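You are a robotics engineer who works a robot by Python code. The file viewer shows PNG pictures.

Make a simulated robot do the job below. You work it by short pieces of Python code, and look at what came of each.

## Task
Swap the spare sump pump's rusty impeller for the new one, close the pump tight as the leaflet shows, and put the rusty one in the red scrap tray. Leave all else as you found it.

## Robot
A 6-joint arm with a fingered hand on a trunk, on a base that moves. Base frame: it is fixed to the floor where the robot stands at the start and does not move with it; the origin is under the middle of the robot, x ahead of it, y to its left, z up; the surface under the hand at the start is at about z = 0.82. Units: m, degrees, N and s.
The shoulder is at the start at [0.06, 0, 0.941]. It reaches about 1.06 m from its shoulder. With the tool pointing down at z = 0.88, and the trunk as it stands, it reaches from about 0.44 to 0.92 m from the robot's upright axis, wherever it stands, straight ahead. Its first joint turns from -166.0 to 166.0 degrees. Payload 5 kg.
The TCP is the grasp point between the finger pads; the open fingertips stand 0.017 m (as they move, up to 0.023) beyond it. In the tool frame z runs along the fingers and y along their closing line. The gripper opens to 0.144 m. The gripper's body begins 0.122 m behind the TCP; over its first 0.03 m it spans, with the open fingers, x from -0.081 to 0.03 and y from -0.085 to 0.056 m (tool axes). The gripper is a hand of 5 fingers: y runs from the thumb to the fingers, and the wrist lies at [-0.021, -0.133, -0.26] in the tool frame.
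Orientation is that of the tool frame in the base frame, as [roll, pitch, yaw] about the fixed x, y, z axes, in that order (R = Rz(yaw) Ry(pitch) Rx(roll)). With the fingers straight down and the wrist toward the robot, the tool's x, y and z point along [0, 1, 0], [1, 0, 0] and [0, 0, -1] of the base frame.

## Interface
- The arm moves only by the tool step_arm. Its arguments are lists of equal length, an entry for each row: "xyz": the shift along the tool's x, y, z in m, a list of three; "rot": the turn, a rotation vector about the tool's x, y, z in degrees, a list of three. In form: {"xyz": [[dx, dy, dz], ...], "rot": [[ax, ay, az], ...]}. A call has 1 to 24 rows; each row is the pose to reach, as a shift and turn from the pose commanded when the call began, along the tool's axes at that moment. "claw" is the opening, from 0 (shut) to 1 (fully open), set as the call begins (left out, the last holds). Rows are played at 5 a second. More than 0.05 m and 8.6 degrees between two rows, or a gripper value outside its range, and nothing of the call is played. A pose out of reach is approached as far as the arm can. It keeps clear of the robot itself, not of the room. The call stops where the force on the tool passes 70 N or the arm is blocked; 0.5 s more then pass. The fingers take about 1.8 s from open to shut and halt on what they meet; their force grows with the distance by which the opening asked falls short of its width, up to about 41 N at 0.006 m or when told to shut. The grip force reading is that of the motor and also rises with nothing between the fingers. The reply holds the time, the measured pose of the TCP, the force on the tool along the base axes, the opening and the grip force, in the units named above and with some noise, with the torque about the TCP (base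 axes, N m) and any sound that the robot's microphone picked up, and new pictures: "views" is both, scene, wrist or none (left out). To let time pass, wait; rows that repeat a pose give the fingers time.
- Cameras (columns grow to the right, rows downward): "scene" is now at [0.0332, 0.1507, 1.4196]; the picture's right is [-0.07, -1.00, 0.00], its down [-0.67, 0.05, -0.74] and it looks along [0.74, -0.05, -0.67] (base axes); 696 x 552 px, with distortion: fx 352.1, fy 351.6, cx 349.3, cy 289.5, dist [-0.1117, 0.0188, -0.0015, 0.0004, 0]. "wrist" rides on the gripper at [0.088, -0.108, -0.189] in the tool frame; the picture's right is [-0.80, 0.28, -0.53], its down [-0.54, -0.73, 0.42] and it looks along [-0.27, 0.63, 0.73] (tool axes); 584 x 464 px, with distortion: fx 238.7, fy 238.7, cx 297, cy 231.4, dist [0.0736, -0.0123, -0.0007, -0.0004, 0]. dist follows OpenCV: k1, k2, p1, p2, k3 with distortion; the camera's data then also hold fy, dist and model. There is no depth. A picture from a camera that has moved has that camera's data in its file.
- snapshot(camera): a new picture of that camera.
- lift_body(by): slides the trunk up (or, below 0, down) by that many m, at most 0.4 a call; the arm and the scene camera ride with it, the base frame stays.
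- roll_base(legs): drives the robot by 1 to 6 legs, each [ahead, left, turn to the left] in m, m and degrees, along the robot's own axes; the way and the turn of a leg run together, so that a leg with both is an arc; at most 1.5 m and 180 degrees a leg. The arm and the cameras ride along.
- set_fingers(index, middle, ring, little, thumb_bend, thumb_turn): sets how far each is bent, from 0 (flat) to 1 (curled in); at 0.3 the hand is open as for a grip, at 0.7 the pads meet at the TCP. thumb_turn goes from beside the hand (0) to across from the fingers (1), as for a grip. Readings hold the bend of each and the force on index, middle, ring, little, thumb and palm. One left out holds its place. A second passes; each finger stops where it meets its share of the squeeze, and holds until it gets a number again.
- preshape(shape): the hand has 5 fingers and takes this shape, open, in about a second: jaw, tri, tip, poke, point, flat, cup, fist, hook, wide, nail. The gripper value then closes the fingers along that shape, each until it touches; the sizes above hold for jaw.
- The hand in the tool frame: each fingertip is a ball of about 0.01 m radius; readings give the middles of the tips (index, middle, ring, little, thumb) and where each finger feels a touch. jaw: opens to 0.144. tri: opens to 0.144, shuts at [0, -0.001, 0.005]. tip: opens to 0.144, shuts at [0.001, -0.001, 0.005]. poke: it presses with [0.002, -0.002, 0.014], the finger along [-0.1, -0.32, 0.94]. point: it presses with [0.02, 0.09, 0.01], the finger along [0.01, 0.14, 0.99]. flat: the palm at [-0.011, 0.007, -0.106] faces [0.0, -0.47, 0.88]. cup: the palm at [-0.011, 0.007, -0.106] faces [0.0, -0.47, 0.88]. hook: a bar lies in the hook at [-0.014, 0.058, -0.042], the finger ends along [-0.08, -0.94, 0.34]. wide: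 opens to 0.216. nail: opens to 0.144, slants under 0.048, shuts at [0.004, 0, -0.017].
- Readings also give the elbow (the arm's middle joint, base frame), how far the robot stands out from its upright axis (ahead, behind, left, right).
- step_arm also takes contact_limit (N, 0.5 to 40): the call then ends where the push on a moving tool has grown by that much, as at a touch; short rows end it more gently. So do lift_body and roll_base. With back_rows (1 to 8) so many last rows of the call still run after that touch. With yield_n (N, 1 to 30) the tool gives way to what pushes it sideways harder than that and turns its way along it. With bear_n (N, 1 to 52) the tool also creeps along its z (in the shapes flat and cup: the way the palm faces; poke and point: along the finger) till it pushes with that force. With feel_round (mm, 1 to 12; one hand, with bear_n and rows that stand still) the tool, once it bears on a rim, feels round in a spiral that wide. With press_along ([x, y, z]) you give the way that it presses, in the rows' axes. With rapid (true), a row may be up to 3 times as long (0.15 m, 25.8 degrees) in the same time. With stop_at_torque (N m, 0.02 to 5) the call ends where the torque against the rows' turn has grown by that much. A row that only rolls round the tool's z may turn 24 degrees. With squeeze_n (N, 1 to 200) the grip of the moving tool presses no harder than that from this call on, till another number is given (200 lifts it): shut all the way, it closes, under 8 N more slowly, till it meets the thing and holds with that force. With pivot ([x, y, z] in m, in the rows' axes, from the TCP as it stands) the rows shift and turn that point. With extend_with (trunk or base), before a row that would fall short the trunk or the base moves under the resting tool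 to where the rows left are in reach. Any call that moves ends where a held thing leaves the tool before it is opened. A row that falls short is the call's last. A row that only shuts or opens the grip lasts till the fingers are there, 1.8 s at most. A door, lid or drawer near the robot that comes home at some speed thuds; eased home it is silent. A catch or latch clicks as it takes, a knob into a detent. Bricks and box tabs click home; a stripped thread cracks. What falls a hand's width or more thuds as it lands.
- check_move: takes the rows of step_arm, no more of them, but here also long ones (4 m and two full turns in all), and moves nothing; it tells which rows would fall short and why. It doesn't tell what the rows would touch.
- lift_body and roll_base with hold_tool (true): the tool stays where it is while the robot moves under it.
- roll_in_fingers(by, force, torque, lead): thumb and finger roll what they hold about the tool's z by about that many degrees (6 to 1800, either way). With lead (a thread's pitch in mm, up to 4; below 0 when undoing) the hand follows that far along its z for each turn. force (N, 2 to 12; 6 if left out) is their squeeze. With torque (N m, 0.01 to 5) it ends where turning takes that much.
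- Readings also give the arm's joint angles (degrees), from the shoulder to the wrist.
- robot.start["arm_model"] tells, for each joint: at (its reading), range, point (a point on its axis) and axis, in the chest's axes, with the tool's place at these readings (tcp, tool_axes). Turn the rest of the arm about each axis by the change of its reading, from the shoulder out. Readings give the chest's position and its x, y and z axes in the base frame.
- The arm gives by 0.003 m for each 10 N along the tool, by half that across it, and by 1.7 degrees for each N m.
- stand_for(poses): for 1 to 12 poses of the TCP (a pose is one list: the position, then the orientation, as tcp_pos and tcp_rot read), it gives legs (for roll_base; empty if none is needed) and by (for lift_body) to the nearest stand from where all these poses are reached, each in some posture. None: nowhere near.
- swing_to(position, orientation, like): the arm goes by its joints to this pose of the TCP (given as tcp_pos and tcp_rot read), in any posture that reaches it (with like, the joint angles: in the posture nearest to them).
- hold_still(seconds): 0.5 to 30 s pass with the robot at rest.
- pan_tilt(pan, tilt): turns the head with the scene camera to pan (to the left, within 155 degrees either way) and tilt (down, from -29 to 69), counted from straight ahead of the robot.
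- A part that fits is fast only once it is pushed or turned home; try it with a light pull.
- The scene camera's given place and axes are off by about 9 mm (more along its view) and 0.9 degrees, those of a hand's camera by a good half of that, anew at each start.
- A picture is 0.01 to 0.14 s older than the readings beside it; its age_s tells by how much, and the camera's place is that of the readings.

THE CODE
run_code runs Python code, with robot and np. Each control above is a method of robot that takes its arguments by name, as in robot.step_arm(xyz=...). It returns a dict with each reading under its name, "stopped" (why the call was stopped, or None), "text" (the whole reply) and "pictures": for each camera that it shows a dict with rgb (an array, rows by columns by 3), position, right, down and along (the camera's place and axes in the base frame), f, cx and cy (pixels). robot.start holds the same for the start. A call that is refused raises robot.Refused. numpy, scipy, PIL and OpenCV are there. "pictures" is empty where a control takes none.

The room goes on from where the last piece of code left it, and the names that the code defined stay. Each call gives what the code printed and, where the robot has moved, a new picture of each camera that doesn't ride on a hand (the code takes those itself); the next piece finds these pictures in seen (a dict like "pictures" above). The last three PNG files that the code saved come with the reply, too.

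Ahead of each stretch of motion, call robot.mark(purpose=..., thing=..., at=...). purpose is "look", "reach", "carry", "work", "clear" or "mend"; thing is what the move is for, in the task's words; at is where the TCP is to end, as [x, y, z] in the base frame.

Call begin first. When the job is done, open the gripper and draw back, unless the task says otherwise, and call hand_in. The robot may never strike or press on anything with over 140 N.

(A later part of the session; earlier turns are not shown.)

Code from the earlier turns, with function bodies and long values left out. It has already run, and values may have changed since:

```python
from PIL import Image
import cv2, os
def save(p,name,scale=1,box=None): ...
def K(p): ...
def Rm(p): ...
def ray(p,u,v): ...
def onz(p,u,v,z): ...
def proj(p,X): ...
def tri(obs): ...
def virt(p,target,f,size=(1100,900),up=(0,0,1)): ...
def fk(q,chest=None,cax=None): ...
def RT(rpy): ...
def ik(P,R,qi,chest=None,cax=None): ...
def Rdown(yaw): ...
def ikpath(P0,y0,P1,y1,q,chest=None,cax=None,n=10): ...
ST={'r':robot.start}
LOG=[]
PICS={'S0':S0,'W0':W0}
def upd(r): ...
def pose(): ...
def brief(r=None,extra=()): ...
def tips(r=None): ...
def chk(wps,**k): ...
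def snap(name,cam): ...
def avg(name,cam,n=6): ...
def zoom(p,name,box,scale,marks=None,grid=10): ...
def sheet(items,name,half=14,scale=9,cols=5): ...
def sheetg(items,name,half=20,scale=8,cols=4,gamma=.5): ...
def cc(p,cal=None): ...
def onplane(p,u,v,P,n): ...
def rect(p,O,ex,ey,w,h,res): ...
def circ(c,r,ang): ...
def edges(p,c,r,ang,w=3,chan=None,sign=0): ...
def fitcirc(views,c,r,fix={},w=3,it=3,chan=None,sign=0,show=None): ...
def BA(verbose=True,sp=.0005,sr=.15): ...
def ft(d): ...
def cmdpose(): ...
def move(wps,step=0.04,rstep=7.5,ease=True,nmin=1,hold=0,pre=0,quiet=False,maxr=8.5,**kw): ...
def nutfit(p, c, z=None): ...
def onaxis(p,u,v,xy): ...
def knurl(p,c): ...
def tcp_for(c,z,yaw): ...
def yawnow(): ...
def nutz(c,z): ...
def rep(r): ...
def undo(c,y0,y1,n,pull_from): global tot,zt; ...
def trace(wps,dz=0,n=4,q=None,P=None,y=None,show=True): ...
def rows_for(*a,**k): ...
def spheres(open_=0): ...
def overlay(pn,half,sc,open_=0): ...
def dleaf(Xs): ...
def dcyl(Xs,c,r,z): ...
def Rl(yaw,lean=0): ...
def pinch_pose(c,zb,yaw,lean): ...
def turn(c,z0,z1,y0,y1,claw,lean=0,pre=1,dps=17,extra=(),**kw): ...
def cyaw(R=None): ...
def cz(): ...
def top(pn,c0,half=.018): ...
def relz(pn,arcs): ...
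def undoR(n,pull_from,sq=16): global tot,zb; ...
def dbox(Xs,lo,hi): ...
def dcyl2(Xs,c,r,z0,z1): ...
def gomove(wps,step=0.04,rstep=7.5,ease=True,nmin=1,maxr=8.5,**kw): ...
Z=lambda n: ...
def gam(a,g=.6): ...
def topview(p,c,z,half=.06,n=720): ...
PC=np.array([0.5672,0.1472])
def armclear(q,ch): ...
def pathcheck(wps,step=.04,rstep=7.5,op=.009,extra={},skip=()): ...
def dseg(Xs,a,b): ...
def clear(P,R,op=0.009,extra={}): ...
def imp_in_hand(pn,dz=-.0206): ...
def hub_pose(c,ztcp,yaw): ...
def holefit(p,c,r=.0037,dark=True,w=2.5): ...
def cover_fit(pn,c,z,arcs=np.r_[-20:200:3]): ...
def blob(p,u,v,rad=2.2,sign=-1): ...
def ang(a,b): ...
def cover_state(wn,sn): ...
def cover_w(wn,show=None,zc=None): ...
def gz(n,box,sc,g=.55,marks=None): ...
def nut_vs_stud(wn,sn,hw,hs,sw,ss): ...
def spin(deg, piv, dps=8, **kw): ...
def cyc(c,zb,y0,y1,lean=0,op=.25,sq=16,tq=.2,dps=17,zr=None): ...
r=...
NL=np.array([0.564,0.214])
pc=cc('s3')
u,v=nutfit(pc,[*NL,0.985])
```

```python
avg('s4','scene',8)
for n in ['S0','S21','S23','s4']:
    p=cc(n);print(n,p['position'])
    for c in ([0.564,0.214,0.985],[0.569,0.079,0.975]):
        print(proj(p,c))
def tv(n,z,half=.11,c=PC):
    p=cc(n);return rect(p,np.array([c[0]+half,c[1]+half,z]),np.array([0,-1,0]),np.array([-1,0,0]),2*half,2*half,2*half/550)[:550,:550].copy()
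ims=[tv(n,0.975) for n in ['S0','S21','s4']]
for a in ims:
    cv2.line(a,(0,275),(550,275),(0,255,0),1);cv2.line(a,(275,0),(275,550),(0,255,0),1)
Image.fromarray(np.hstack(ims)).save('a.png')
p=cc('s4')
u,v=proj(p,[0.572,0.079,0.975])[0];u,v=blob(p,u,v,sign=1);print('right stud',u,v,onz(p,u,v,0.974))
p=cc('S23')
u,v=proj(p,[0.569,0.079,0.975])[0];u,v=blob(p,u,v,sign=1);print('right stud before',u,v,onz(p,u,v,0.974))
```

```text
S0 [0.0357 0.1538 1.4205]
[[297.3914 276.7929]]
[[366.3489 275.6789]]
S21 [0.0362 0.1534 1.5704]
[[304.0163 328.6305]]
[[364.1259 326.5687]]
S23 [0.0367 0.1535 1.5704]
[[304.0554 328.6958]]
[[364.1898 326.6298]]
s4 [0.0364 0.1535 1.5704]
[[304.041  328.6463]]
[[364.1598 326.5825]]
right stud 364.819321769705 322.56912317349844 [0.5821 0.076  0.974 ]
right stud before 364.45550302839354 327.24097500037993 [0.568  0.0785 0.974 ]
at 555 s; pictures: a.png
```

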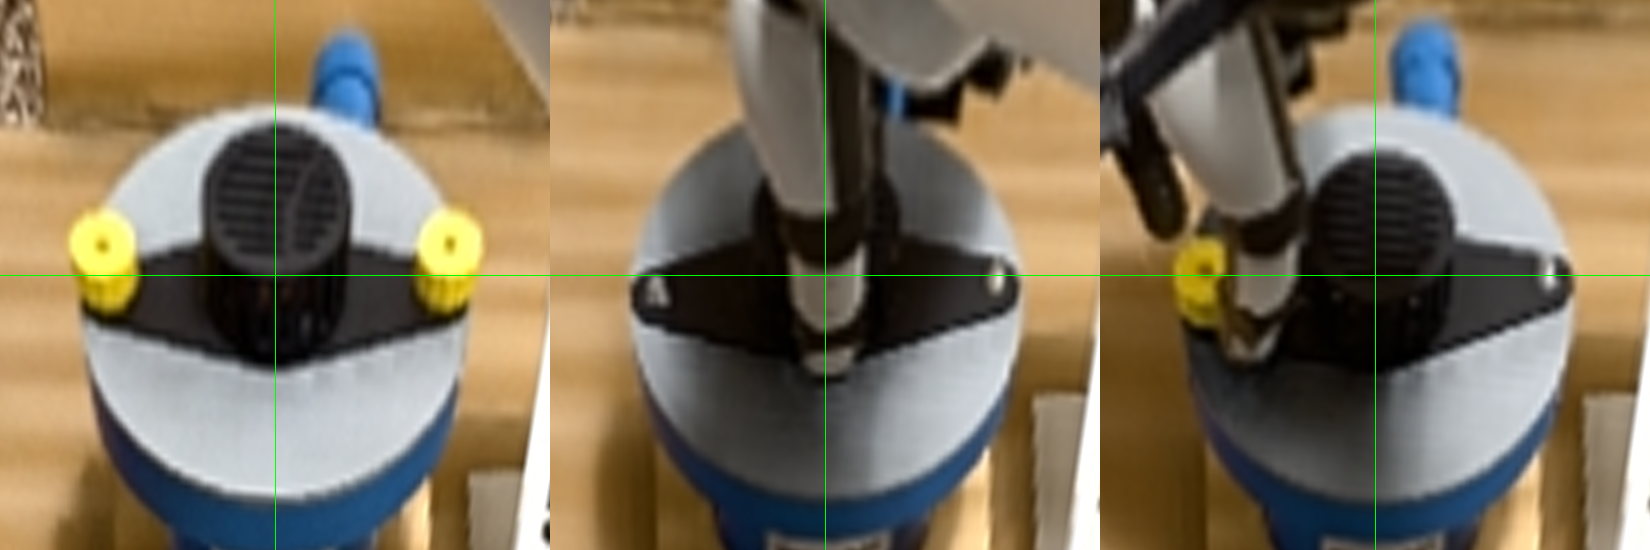

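```python
for n,c,z in [('S0',[0.568,0.215],0.9845),('S0',[0.568,0.08],0.9845),('s4',[0.561,0.214],0.985)]:
    p=cc(n);u,v=proj(p,[*c,z])[0];u,v=blob(p,u,v,rad=1.6);print(n,u,v,onz(p,u,v,z))
ps=cc('s4');us,vs=blob(ps,*proj(ps,[0.561,0.214,0.985])[0],rad=1.6)
pw=cc('s3');uw,vw=nutfit(pw,[0.56,0.214,0.985])
for z in (0.983,0.984,0.985,0.986): print(z,onz(ps,us,vs,z),onz(pw,uw,vw,z))
```

```text
S0 296.9571832708923 275.82919183423815 [0.5676 0.215  0.9845]
S0 366.5550119452502 272.3272742149424 [0.5678 0.079  0.9845]
s4 304.06483417019234 330.029313334587 [0.5599 0.2139 0.985 ]
0.983 [0.5617 0.2141 0.983 ] [0.561  0.2142 0.983 ]
0.984 [0.5608 0.214  0.984 ] [0.5602 0.2143 0.984 ]
0.985 [0.5599 0.2139 0.985 ] [0.5595 0.2144 0.985 ]
0.986 [0.559  0.2138 0.986 ] [0.5587 0.2144 0.986 ]
at 555 s; pictures: none, as the robot has not moved
```

```python
NL=np.array([0.5603,0.2143]);TOT=1130
robot.mark(purpose='work',thing='left thumb nut of the pump',at=[0.5603,0.2143,0.987])
def cyc2(c,zb,y0,y1,lean=0,op=.24,sq=22,tq=.25,dps=8,zr=None,z0=None):
    r=turn(c,z0 or cz(),zr or zb,cyaw(),y0,op,lean=lean,dps=18,pre=1 if ST['r']['finger_force']>2 else 0);rep(r)
    if r['stopped'] or np.linalg.norm(r['force'])>3.5: r['stopped']=r['stopped'] or 'touch';return r
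    r=turn(c,zb,zb,y0,y1,0,lean=lean,dps=dps,squeeze_n=sq,stop_at_torque=tq);rep(r)
    return r
r=cyc2(NL,0.9826,128,58,dps=12);TOT+=70
print(r['fingertips'][0],r['fingertips'][4],nutz(NL,0.985))
p=avg('s1','wrist',3);Image.fromarray(gz('s1',(250,230,350,330),7)).save('a.png')
```

```text
556.1 None [0.5606, 0.2147, 0.9871] 127.7 F [-1.1, -2.8, 0.3] Tz -0.04 w 0.0322 4.8 7.4 
558.7 None [0.5604, 0.2138, 0.9874] 57.9 F [-3.1, 0.5, 0.3] Tz 0.04 w 0.0247 15.9 18.8 
[0.0014, 0.0177, 0.005] [-0.001, -0.0219, 0.0029] (np.float64(0.9842), np.float64(0.6), np.float64(14.0))
at 559 s; pictures: scene, a.png
```

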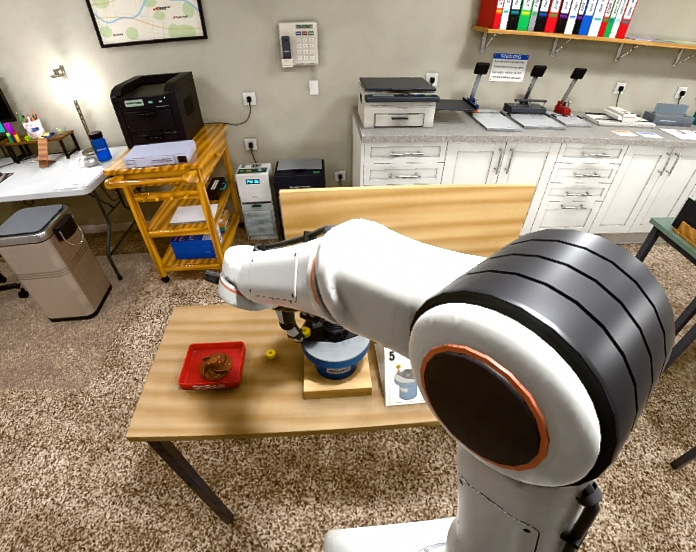

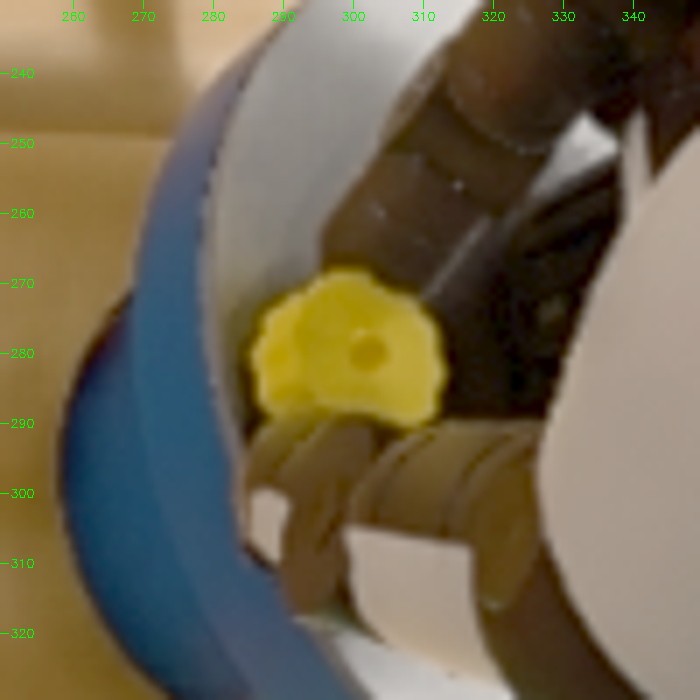

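```python
NL=np.array([0.5598,0.2143])
for i in range(3):
    r=cyc2(NL,0.9826,127,58,dps=8,op=.27,sq=25,tq=.25);TOT+=69
    print(TOT,r['fingertips'][0],r['fingertips'][4],nutz(NL,0.9845))
    if r['stopped'] or np.linalg.norm(r['force'])>7: break
p=avg('s1','wrist',3);Image.fromarray(gz('s1',(250,230,350,330),7)).save('a.png')
```

```text
561.7 None [0.5605, 0.2148, 0.989] 127.1 F [0.5, 0.1, 0.3] Tz -0.04 w 0.0413 0.1 0.0 
565.7 None [0.5607, 0.2127, 0.9874] 58.2 F [0.4, -1.4, 1.5] Tz 0.04 w 0.0196 25.2 20.8 
1269 [0.0017, 0.0172, 0.0051] [-0.0011, -0.022, 0.004] (np.float64(0.9842), np.float64(0.2), np.float64(11.8))
568.7 None [0.5614, 0.216, 0.9879] 127.3 F [0.1, 0.7, 1.3] Tz 0.01 w 0.0412 0.0 0.1 
572.4 None [0.5603, 0.214, 0.9869] 58.1 F [-1.3, -2.4, 0.0] Tz 0.18 w 0.0168 28.1 24.2 
1338 [0.0041, 0.0176, 0.0059] [-0.0001, -0.0213, 0.0045] (np.float64(0.9857), np.float64(1.0), np.float64(12.6))
576.0 None [0.5598, 0.2155, 0.9866] 127.1 F [0.2, -0.8, 0.1] Tz 0.0 w 0.0405 0.0 0.1 
580.0 None [0.5599, 0.214, 0.9868] 58.5 F [1.4, -0.8, -0.4] Tz 0.15 w 0.0196 24.1 21.2 
1407 [0.0043, 0.0172, 0.0056] [-0.0007, -0.0203, 0.004] (np.float64(0.9847), np.float64(0.1), np.float64(14.5))
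at 580 s; pictures: scene, a.png
```

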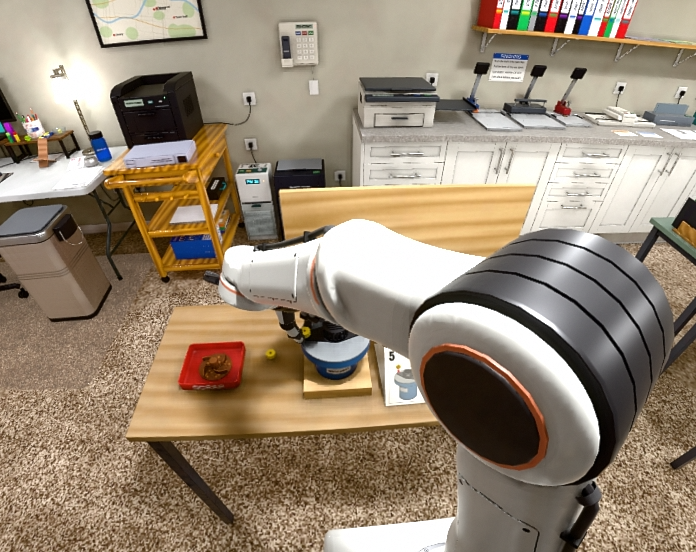

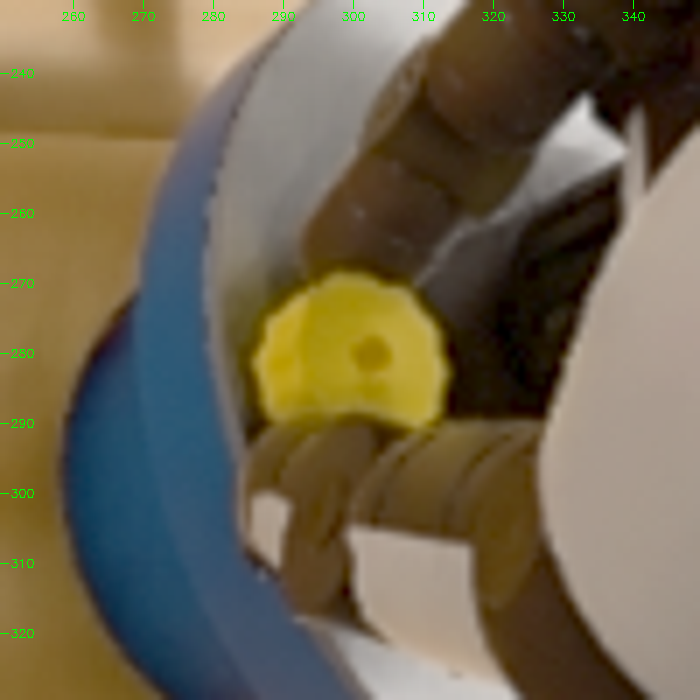

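```python
for r in LOG[-7:]:
    print(r['t'],[l for l in r['text'].split('\n') if l.startswith(('touch','torque','sound','stopped'))])
```

```text
558.7 ['torque: [-0.01, 0.03, 0.04]', 'touch: [[0.0006, 0.0105, 0.0042], -, -, -, [-0.0011, -0.0129, 0.004]]']
561.7 ['torque: [0.05, -0.01, -0.04]']
565.7 ['torque: [-0.02, -0.09, 0.04]', 'touch: [[0.0002, 0.011, 0.0076], -, -, -, [-0.0012, -0.0145, 0.0042]]']
568.7 ['torque: [0.03, -0.01, 0.01]']
572.4 ['torque: [0.06, -0.06, 0.18]', 'touch: [[0.0013, 0.0134, 0.0086], -, -, -, [0.0005, -0.0135, 0.004]]']
576.0 ['torque: [0.01, 0.04, 0.0]']
580.0 ['torque: [0.04, -0.05, 0.15]', 'touch: [[0.0023, 0.0117, 0.0077], -, -, -, [-0.0008, -0.0133, 0.004]]']
at 580 s; pictures: none, as the robot has not moved
```

```python
def kn(c,z=0.9845):
    p=cc(avg('tmp','wrist',4));u,v=nutfit(p,[c[0],c[1],z]);X=onz(p,u,v,z);return X.round(4),knurl(p,X)[12]
def tl(r): print('  ',[l for l in r['text'].split('\n') if l.startswith(('touch','sound'))],r['fingertips'][0],r['fingertips'][4])
print(kn(NL))
r=turn(NL,0.9835,0.9826,cyaw(),120,.27,dps=18);rep(r);print(kn(NL))
r=turn(NL,0.9826,0.9826,120,74,0,dps=5,pre=2,squeeze_n=200,stop_at_torque=.33);rep(r);tl(r);print(kn(NL))
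p=avg('s1','wrist',3);Image.fromarray(gz('s1',(250,230,350,330),7)).save('a.png')
```

```text
(array([0.56  , 0.2142, 0.9845]), (np.float64(0.8), np.float64(13.6)))
582.9 None [0.5608, 0.2155, 0.9862] 120.3 F [0.2, -0.9, 0.1] Tz 0.02 w 0.0403 0.0 0.1 
(array([0.5605, 0.2147, 0.9845]), (np.float64(2.0), np.float64(16.7)))
586.8 None [0.5605, 0.2136, 0.9855] 73.8 F [-3.8, 0.8, -0.7] Tz 0.04 w 0.0126 35.7 39.2 
   ['touch: [[0.0003, 0.0104, 0.0064], -, -, -, [-0.0005, -0.0143, 0.0043]]'] [0.0007, 0.0142, 0.0049] [0.0004, -0.0194, 0.0039]
(array([0.5517, 0.2143, 0.9845]), (np.float64(0.7), np.float64(26.9)))
at 587 s; pictures: scene, a.png
```

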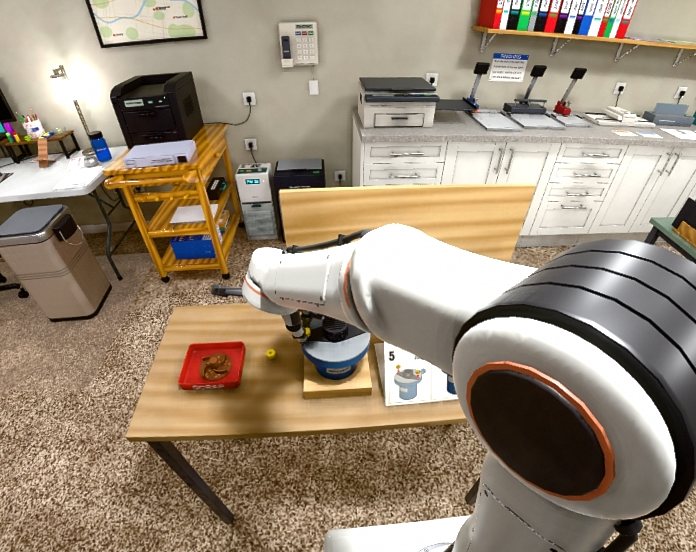

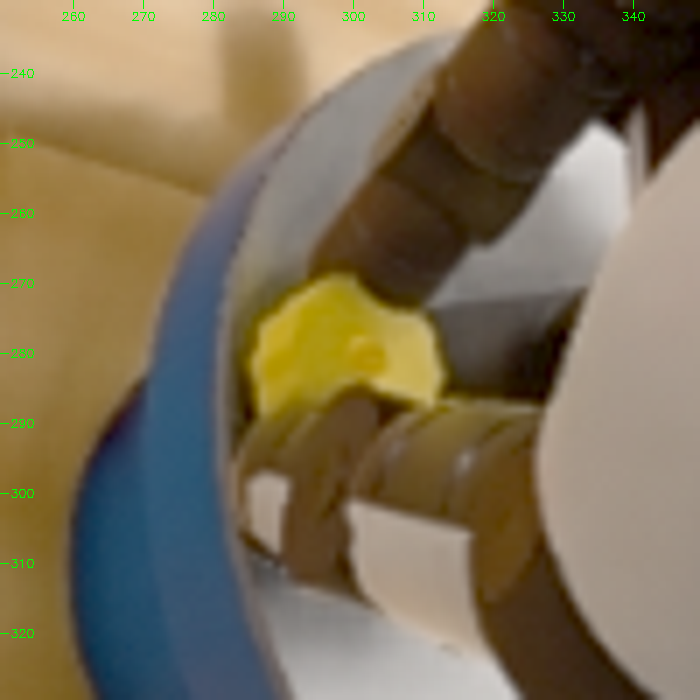

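```python
NL=np.array([0.5598,0.2143]);TOT=1415
for i in range(3):
    r=cyc2(NL,0.9826,126,66,dps=7,op=.27,sq=30,tq=.3);TOT+=60
    tl(r);print(TOT)
    if r['stopped'] or np.linalg.norm(r['force'])>7 or r['torque'][2]>.12: break
p=avg('s1','wrist',3);Image.fromarray(gz('s1',(250,230,350,330),7)).save('a.png')
```

```text
590.3 None [0.5615, 0.2139, 0.9882] 126.0 F [-0.2, 0.3, 0.2] Tz 0.0 w 0.0392 0.1 0.0 
593.7 None [0.5608, 0.2156, 0.9857] 65.8 F [-3.3, 1.0, -0.3] Tz 0.09 w 0.0187 26.1 27.6 
   ['touch: [[0.0029, 0.0106, 0.0054], -, -, -, [-0.0004, -0.0126, 0.0045]]'] [0.0057, 0.0173, 0.0055] [-0.0009, -0.021, 0.0045]
1475
596.5 None [0.5616, 0.2139, 0.9862] 126.2 F [0.5, 1.0, -0.2] Tz 0.0 w 0.0401 0.0 0.0 
599.8 None [0.5604, 0.2128, 0.9881] 66.2 F [0.5, -2.2, 0.7] Tz 0.14 w 0.0154 28.8 27.5 
   ['touch: [[0.0033, 0.0112, 0.005], -, -, -, [-0.002, -0.0125, 0.0024]]'] [0.0039, 0.0141, 0.0046] [-0.0029, -0.0173, 0.0029]
1535
at 600 s; pictures: scene, a.png
```

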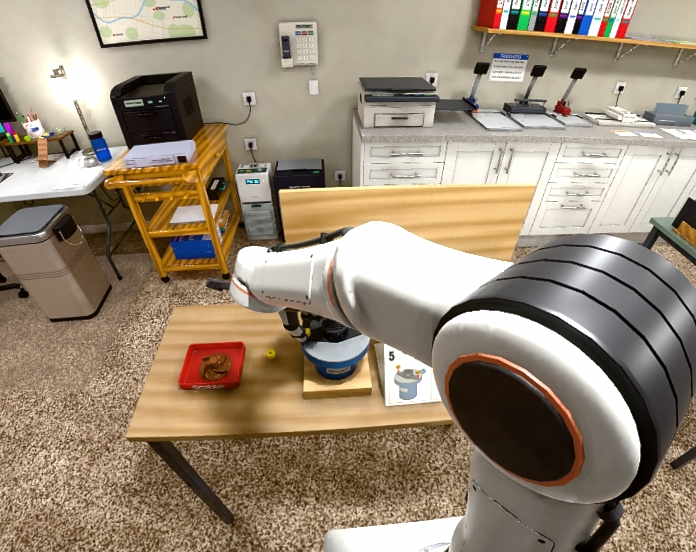

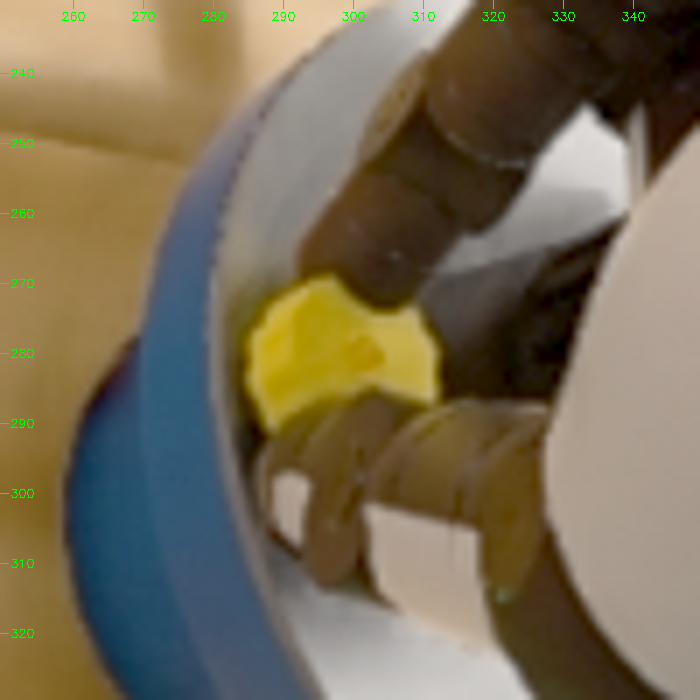

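```python
r=turn(NL,0.983,0.982,cyaw(),120,.27,dps=18);rep(r);print(kn(NL))
avg('k0','wrist',6)
r=turn(NL,0.982,0.982,120,72,0,dps=4,pre=3,squeeze_n=200,stop_at_torque=.3);rep(r);tl(r);print(r['torque'])
p=avg('s1','wrist',3);Image.fromarray(np.hstack([gz('k0',(250,230,350,330),7),gz('s1',(250,230,350,330),7)])).save('a.png')
```

```text
602.5 None [0.5604, 0.2137, 0.9862] 119.9 F [0.9, 0.4, 0.4] Tz -0.01 w 0.0413 0.1 0.1 
(array([0.5608, 0.215 , 0.9845]), (np.float64(2.4), np.float64(8.3)))
607.6 None [0.5594, 0.2134, 0.9858] 72.6 F [-0.1, -2.3, -1.2] Tz 0.16 w 0.016 36.3 34.8 
   ['touch: [[0.0019, 0.011, 0.0035], -, -, -, [0.003, -0.0143, 0.0032]]'] [0.0023, 0.0137, 0.004] [0.0028, -0.0176, 0.0035]
[0.02, -0.01, 0.16]
at 608 s; pictures: scene, a.png
```

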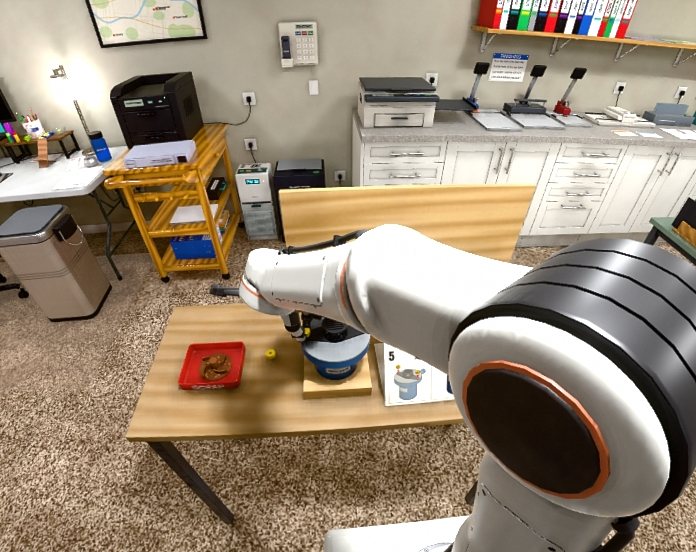

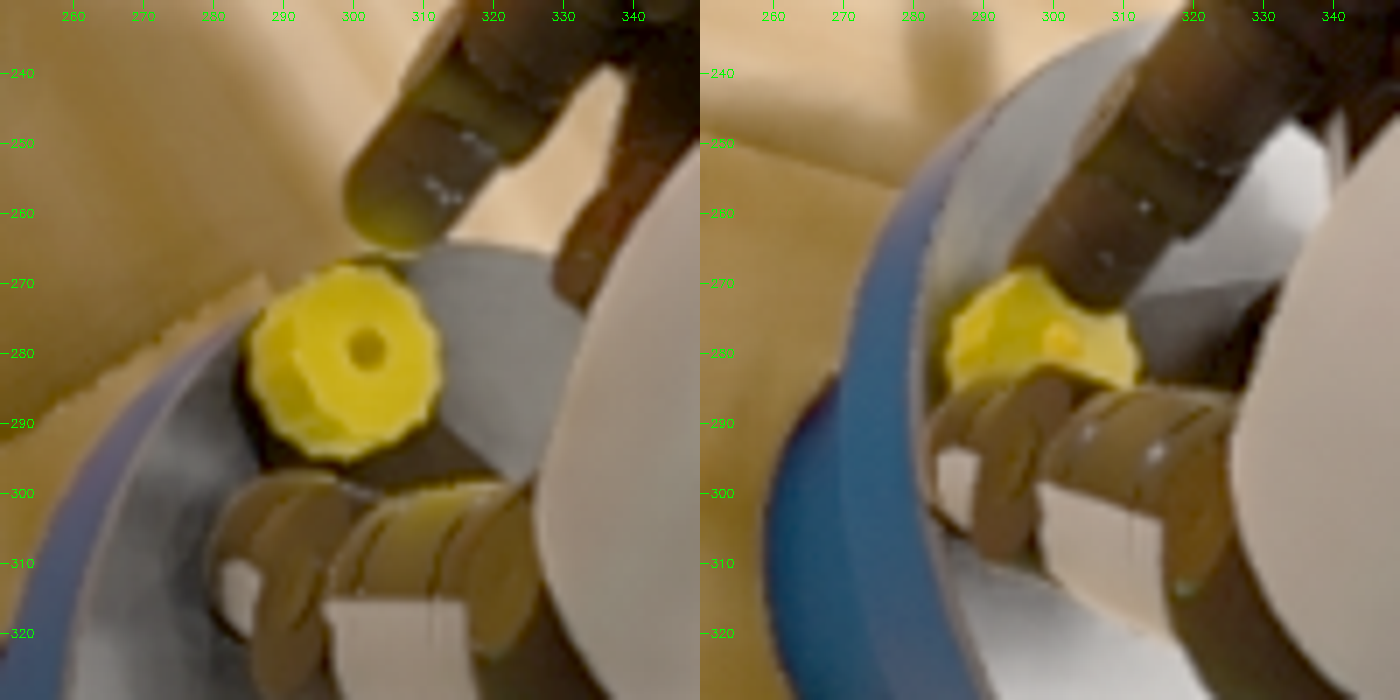

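```python
r=turn(NL,0.983,0.982,cyaw(),120,.27,dps=18);rep(r);print(kn(NL))
avg('k1','wrist',6)
Image.fromarray(np.vstack([np.hstack([gz('k0',(270,250,330,310),10),gz('k1',(270,250,330,310),10)]),cv2.resize(np.hstack([top('k0',np.r_[NL,.9845]),top('k1',np.r_[NL,.9845])]),(1200,600))])).save('a.png')
for n in ('k0','k1'):
    p=cc(n);u,v=nutfit(p,[*NL,.9845]);X=onz(p,u,v,.9845);print(X,knurl(p,X))
```

```text
610.2 None [0.5594, 0.2145, 0.9861] 119.8 F [-1.2, -0.1, 1.2] Tz 0.0 w 0.0391 0.0 1.2 
(array([0.5659, 0.2128, 0.9845]), (np.float64(1.0), np.float64(6.7)))
[0.5608 0.215  0.9845] {10: (np.float64(1.1), np.float64(11.8)), 12: (np.float64(2.4), np.float64(8.2)), 14: (np.float64(0.2), np.float64(6.9)), 16: (np.float64(0.1), np.float64(13.3))}
[0.5659 0.2117 0.9845] {10: (np.float64(1.2), np.float64(24.1)), 12: (np.float64(0.9), np.float64(3.2)), 14: (np.float64(0.5), np.float64(0.5)), 16: (np.float64(0.3), np.float64(10.5))}
at 610 s; pictures: scene, a.png
```

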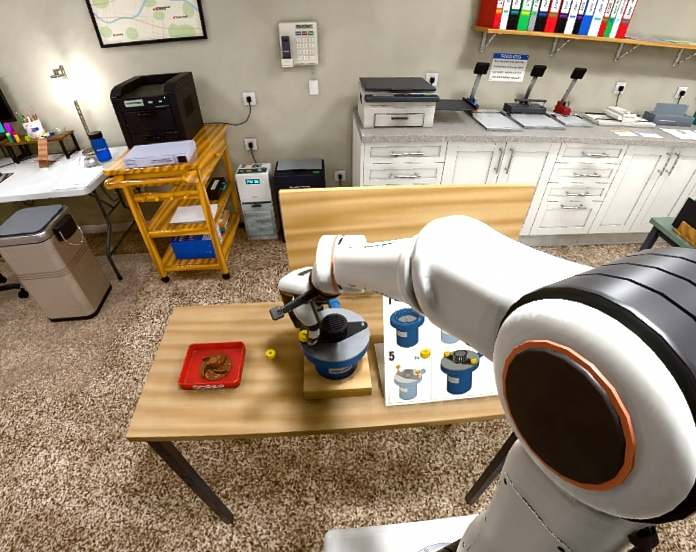

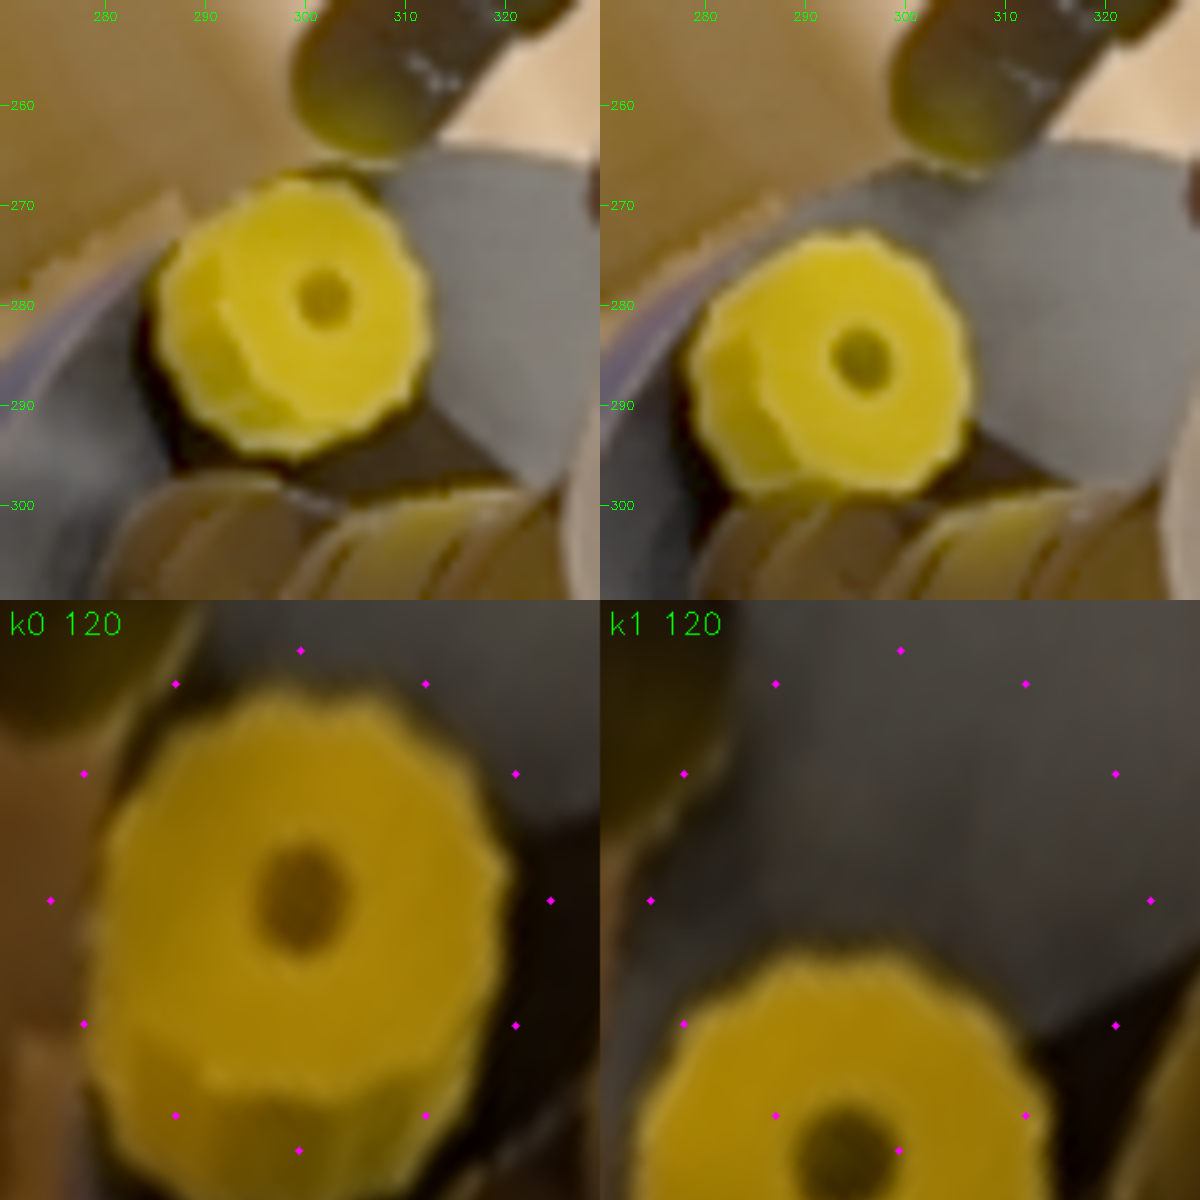

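```python
print(ST['r']['text'])
avg('s5','scene',8)
ims=[tv(n,0.975) for n in ['S0','s4','s5']]
for a in ims:
    cv2.line(a,(0,275),(550,275),(0,255,0),1);cv2.line(a,(275,0),(275,550),(0,255,0),1)
Image.fromarray(np.hstack(ims)).save('a.png')
pw=cc('k1');uw,vw=nutfit(pw,[0.553,0.214,0.9845]);X=onz(pw,uw,vw,.9845);print(uw,vw,X,knurl(pw,X))
Image.fromarray(np.hstack([gz('k0',(200,220,420,440),4),gz('k1',(200,220,420,440),4)])).save('b.png')
```

```text
t: 610.2
tcp_pos: [0.5594, 0.2145, 0.9861]
tcp_rot: [-179.7, 0.1, 119.8]
force: [-1.2, -0.1, 1.2]
torque: [-0.02, 0.01, 0.0]
grip_width: 0.0391
finger_force: 0.0
shape: tip
bend: [0.59, 0.93, 0.95, 0.96, 0.59, 1.0]
finger forces: [0.0, 0.1, 0.0, 0.0, 1.2, 0.0]
fingertips: [[0.0003, 0.0295, 0.0058], [-0.0116, -0.0059, -0.0664], [-0.0356, -0.0097, -0.0778], [-0.0507, -0.0123, -0.0882], [0.0001, -0.0302, 0.0041]]
touch: [-, -, -, -, [0.0016, -0.0222, 0.0053]]
joint angles: [-18.2, 2.3, 0.0, 121.5, 13.4, 24.3, -34.0]
elbow: [0.1095, 0.0156, 1.4449]
joints allow a turn about the tool's z of: [0.0, 0.0]
trunk travel left (down, up): [-0.5, 0.09]
robot x, y, heading: [0.0013, -0.0003, 0.0]
stands out: [0.635, 0.319, 0.319, 0.319]
chest position: [0.0006, 0.0001, 1.0906]
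chest axes: [[1.0, -0.0001, -0.0006], [0.0001, 1.0, -0.0008], [0.0006, 0.0008, 1.0]]
head pan, tilt: [-4.1, 42.1]
295.7910142046832 285.74684879042036 [0.5501 0.2149 0.9845] {10: (np.float64(0.3), np.float64(18.9)), 12: (np.float64(2.5), np.float64(16.4)), 14: (np.float64(0.0), np.float64(20.6)), 16: (np.float64(0.1), np.float64(10.0))}
at 610 s; pictures: a.png, b.png
```

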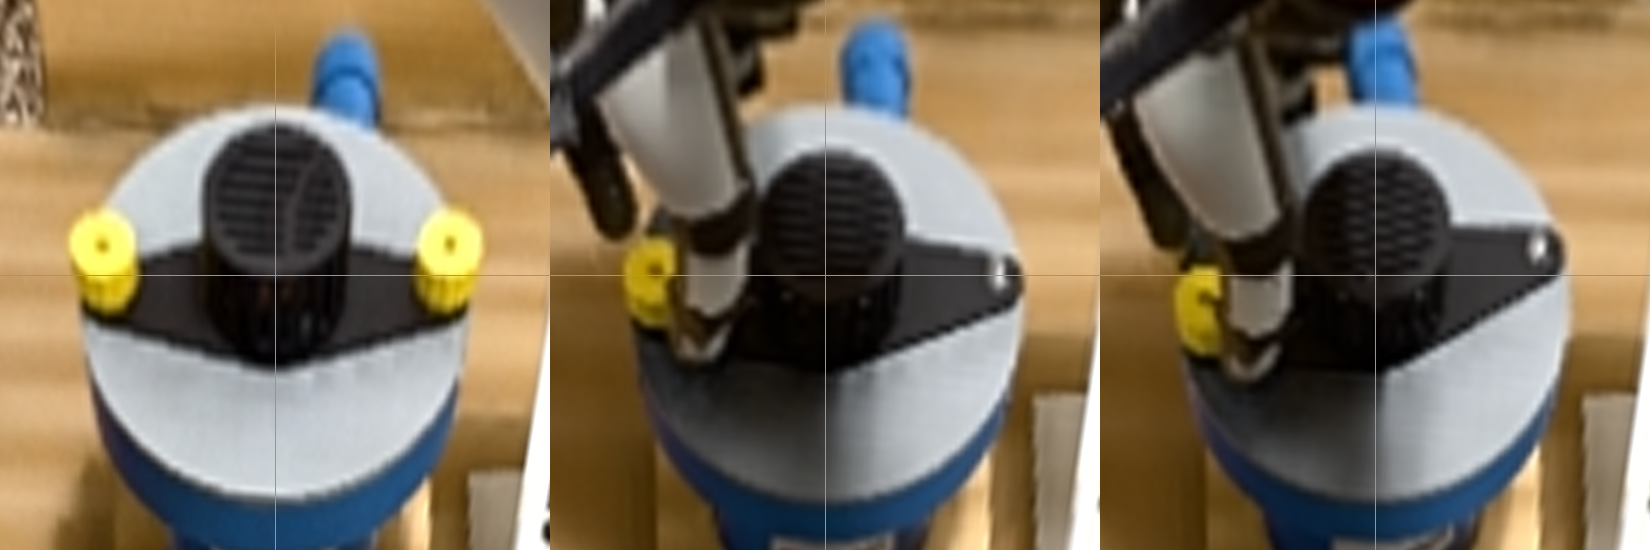

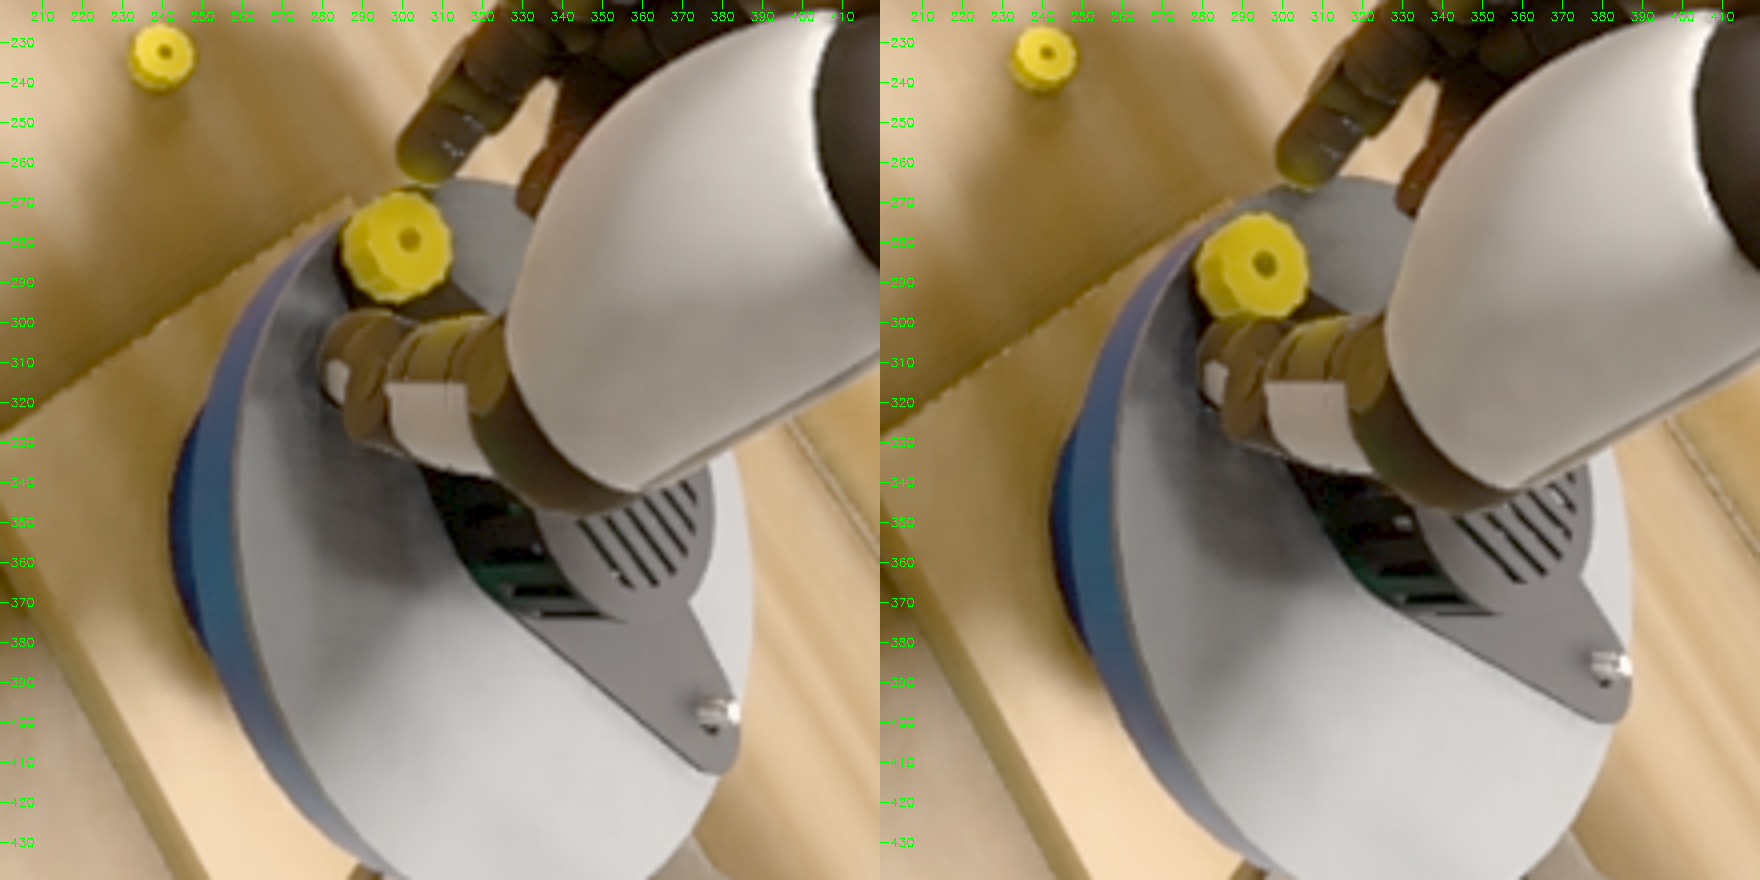

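```python
p=cc('s5');u,v=blob(p,*proj(p,[0.578,0.082,0.975])[0],sign=1);RS=onz(p,u,v,0.974);print('right stud',RS)
NL=np.array([0.5503,0.2146]);C=(NL+RS[:2])/2;a0=np.degrees(np.arctan2(*(NL-C)[::-1]))-90;rr=np.linalg.norm(NL-C);print(C,a0,rr)
robot.mark(purpose='mend',thing='pump, turned on its block',at=[C[0],C[1]+rr,0.987])
r=gomove([pinch_pose(NL,0.9828,130,0)],step=.006,rstep=6,claw=.30,quiet=True);rep(r);tl(r)
print(kn(NL))
```

```text
right stud [0.5807 0.0819 0.974 ]
[0.5655 0.1482] 12.904849676937147 0.06808034948133683
611.2 None [0.5526, 0.2169, 0.9877] 129.8 F [0.3, 0.9, 1.2] Tz 0.01 w 0.0429 0.0 0.0 
   [] [0.0002, 0.0316, 0.0057] [0.001, -0.0326, 0.0039]
(array([0.5498, 0.2144, 0.9845]), (np.float64(2.9), np.float64(16.1)))
at 611 s; pictures: scene
```

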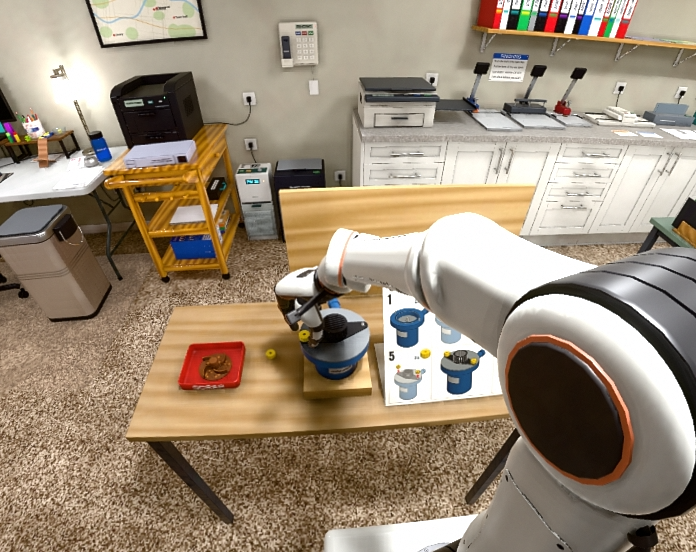

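```python
def arcp(a): return C+rr*np.array([np.cos(np.radians(90+a)),np.sin(np.radians(90+a))])
wps=[pinch_pose(arcp(a),0.9828,130-(a0-a),0) for a in (9.5,6,3,-0.3)]
r=gomove(wps,step=.003,rstep=3,pre=3,claw=0,squeeze_n=28,contact_limit=18,quiet=True);rep(r);tl(r);print(r['torque'])
avg('s6','scene',6);avg('k2','wrist',4)
p=cc('s6');u,v=blob(p,*proj(p,[0.568,0.08,0.975])[0],sign=1);print('right stud',onz(p,u,v,0.974))
ims=[tv(n,0.975) for n in ['S0','s6']]
for a in ims:
    cv2.line(a,(0,275),(550,275),(0,255,0),1);cv2.line(a,(275,0),(275,550),(0,255,0),1)
Image.fromarray(np.hstack(ims+[cv2.resize(gz('k2',(250,230,350,330),7),(550,550))])).save('a.png')
```

```text
614.9 None [0.5616, 0.2164, 0.9871] 116.9 F [-12.5, -0.2, 3.1] Tz 0.09 w 0.0154 20.4 31.5 
   ['touch: [[0.0018, 0.0057, 0.0035], -, -, -, [0.0004, -0.0193, 0.004]]'] [0.0025, 0.0094, 0.0036] [0.0001, -0.0247, 0.0038]
[-0.07, 0.14, 0.09]
right stud [0.578  0.0819 0.974 ]
at 615 s; pictures: scene, a.png
```

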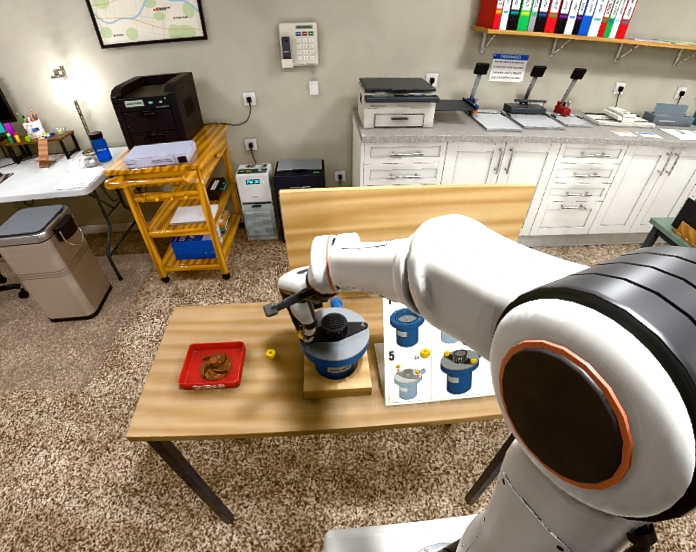

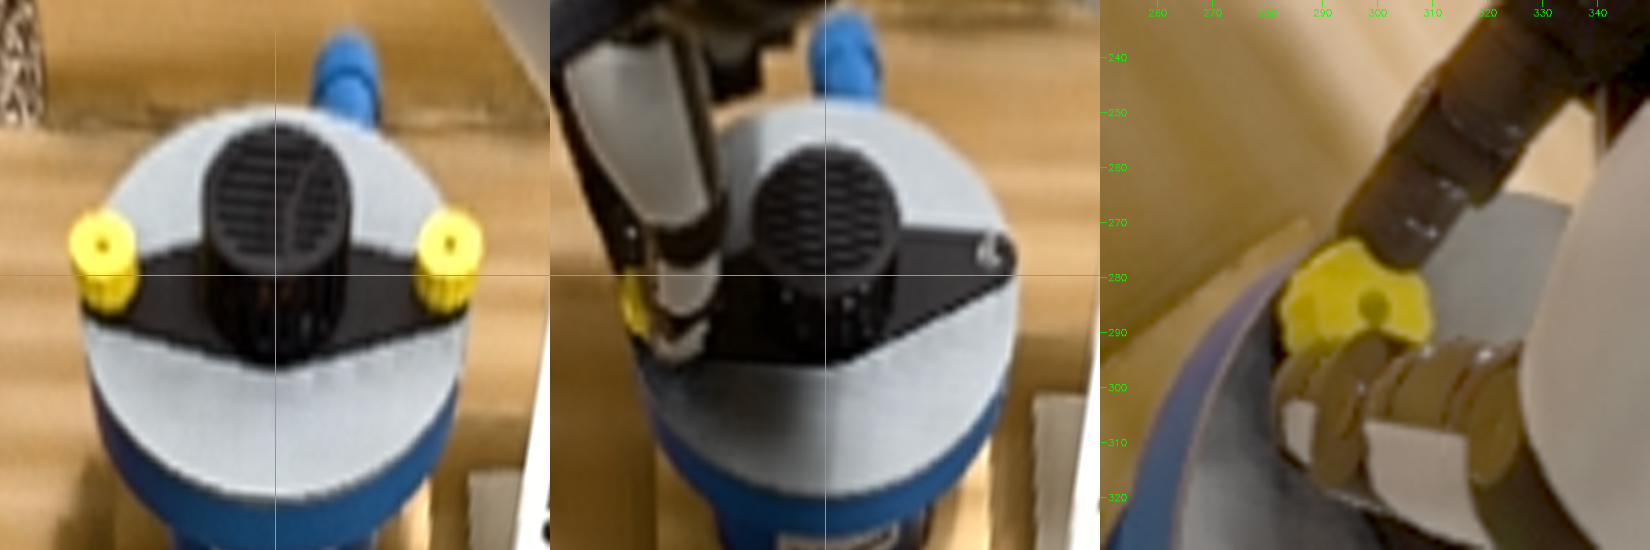

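```python
Image.fromarray(np.vstack([np.hstack([gz('s5',(290,290,390,410),7),gz('s6',(290,290,390,410),7)])])).save('a.png')
print(PICS['s5']['position'],PICS['s6']['position'])
Image.fromarray(np.hstack([gz('k1',(200,220,420,460),4),gz('k2',(200,220,420,460),4)])).save('b.png')
```

```text
[0.0338 0.1504 1.5695] [0.0322 0.1503 1.5696]
at 615 s; pictures: a.png, b.png
```

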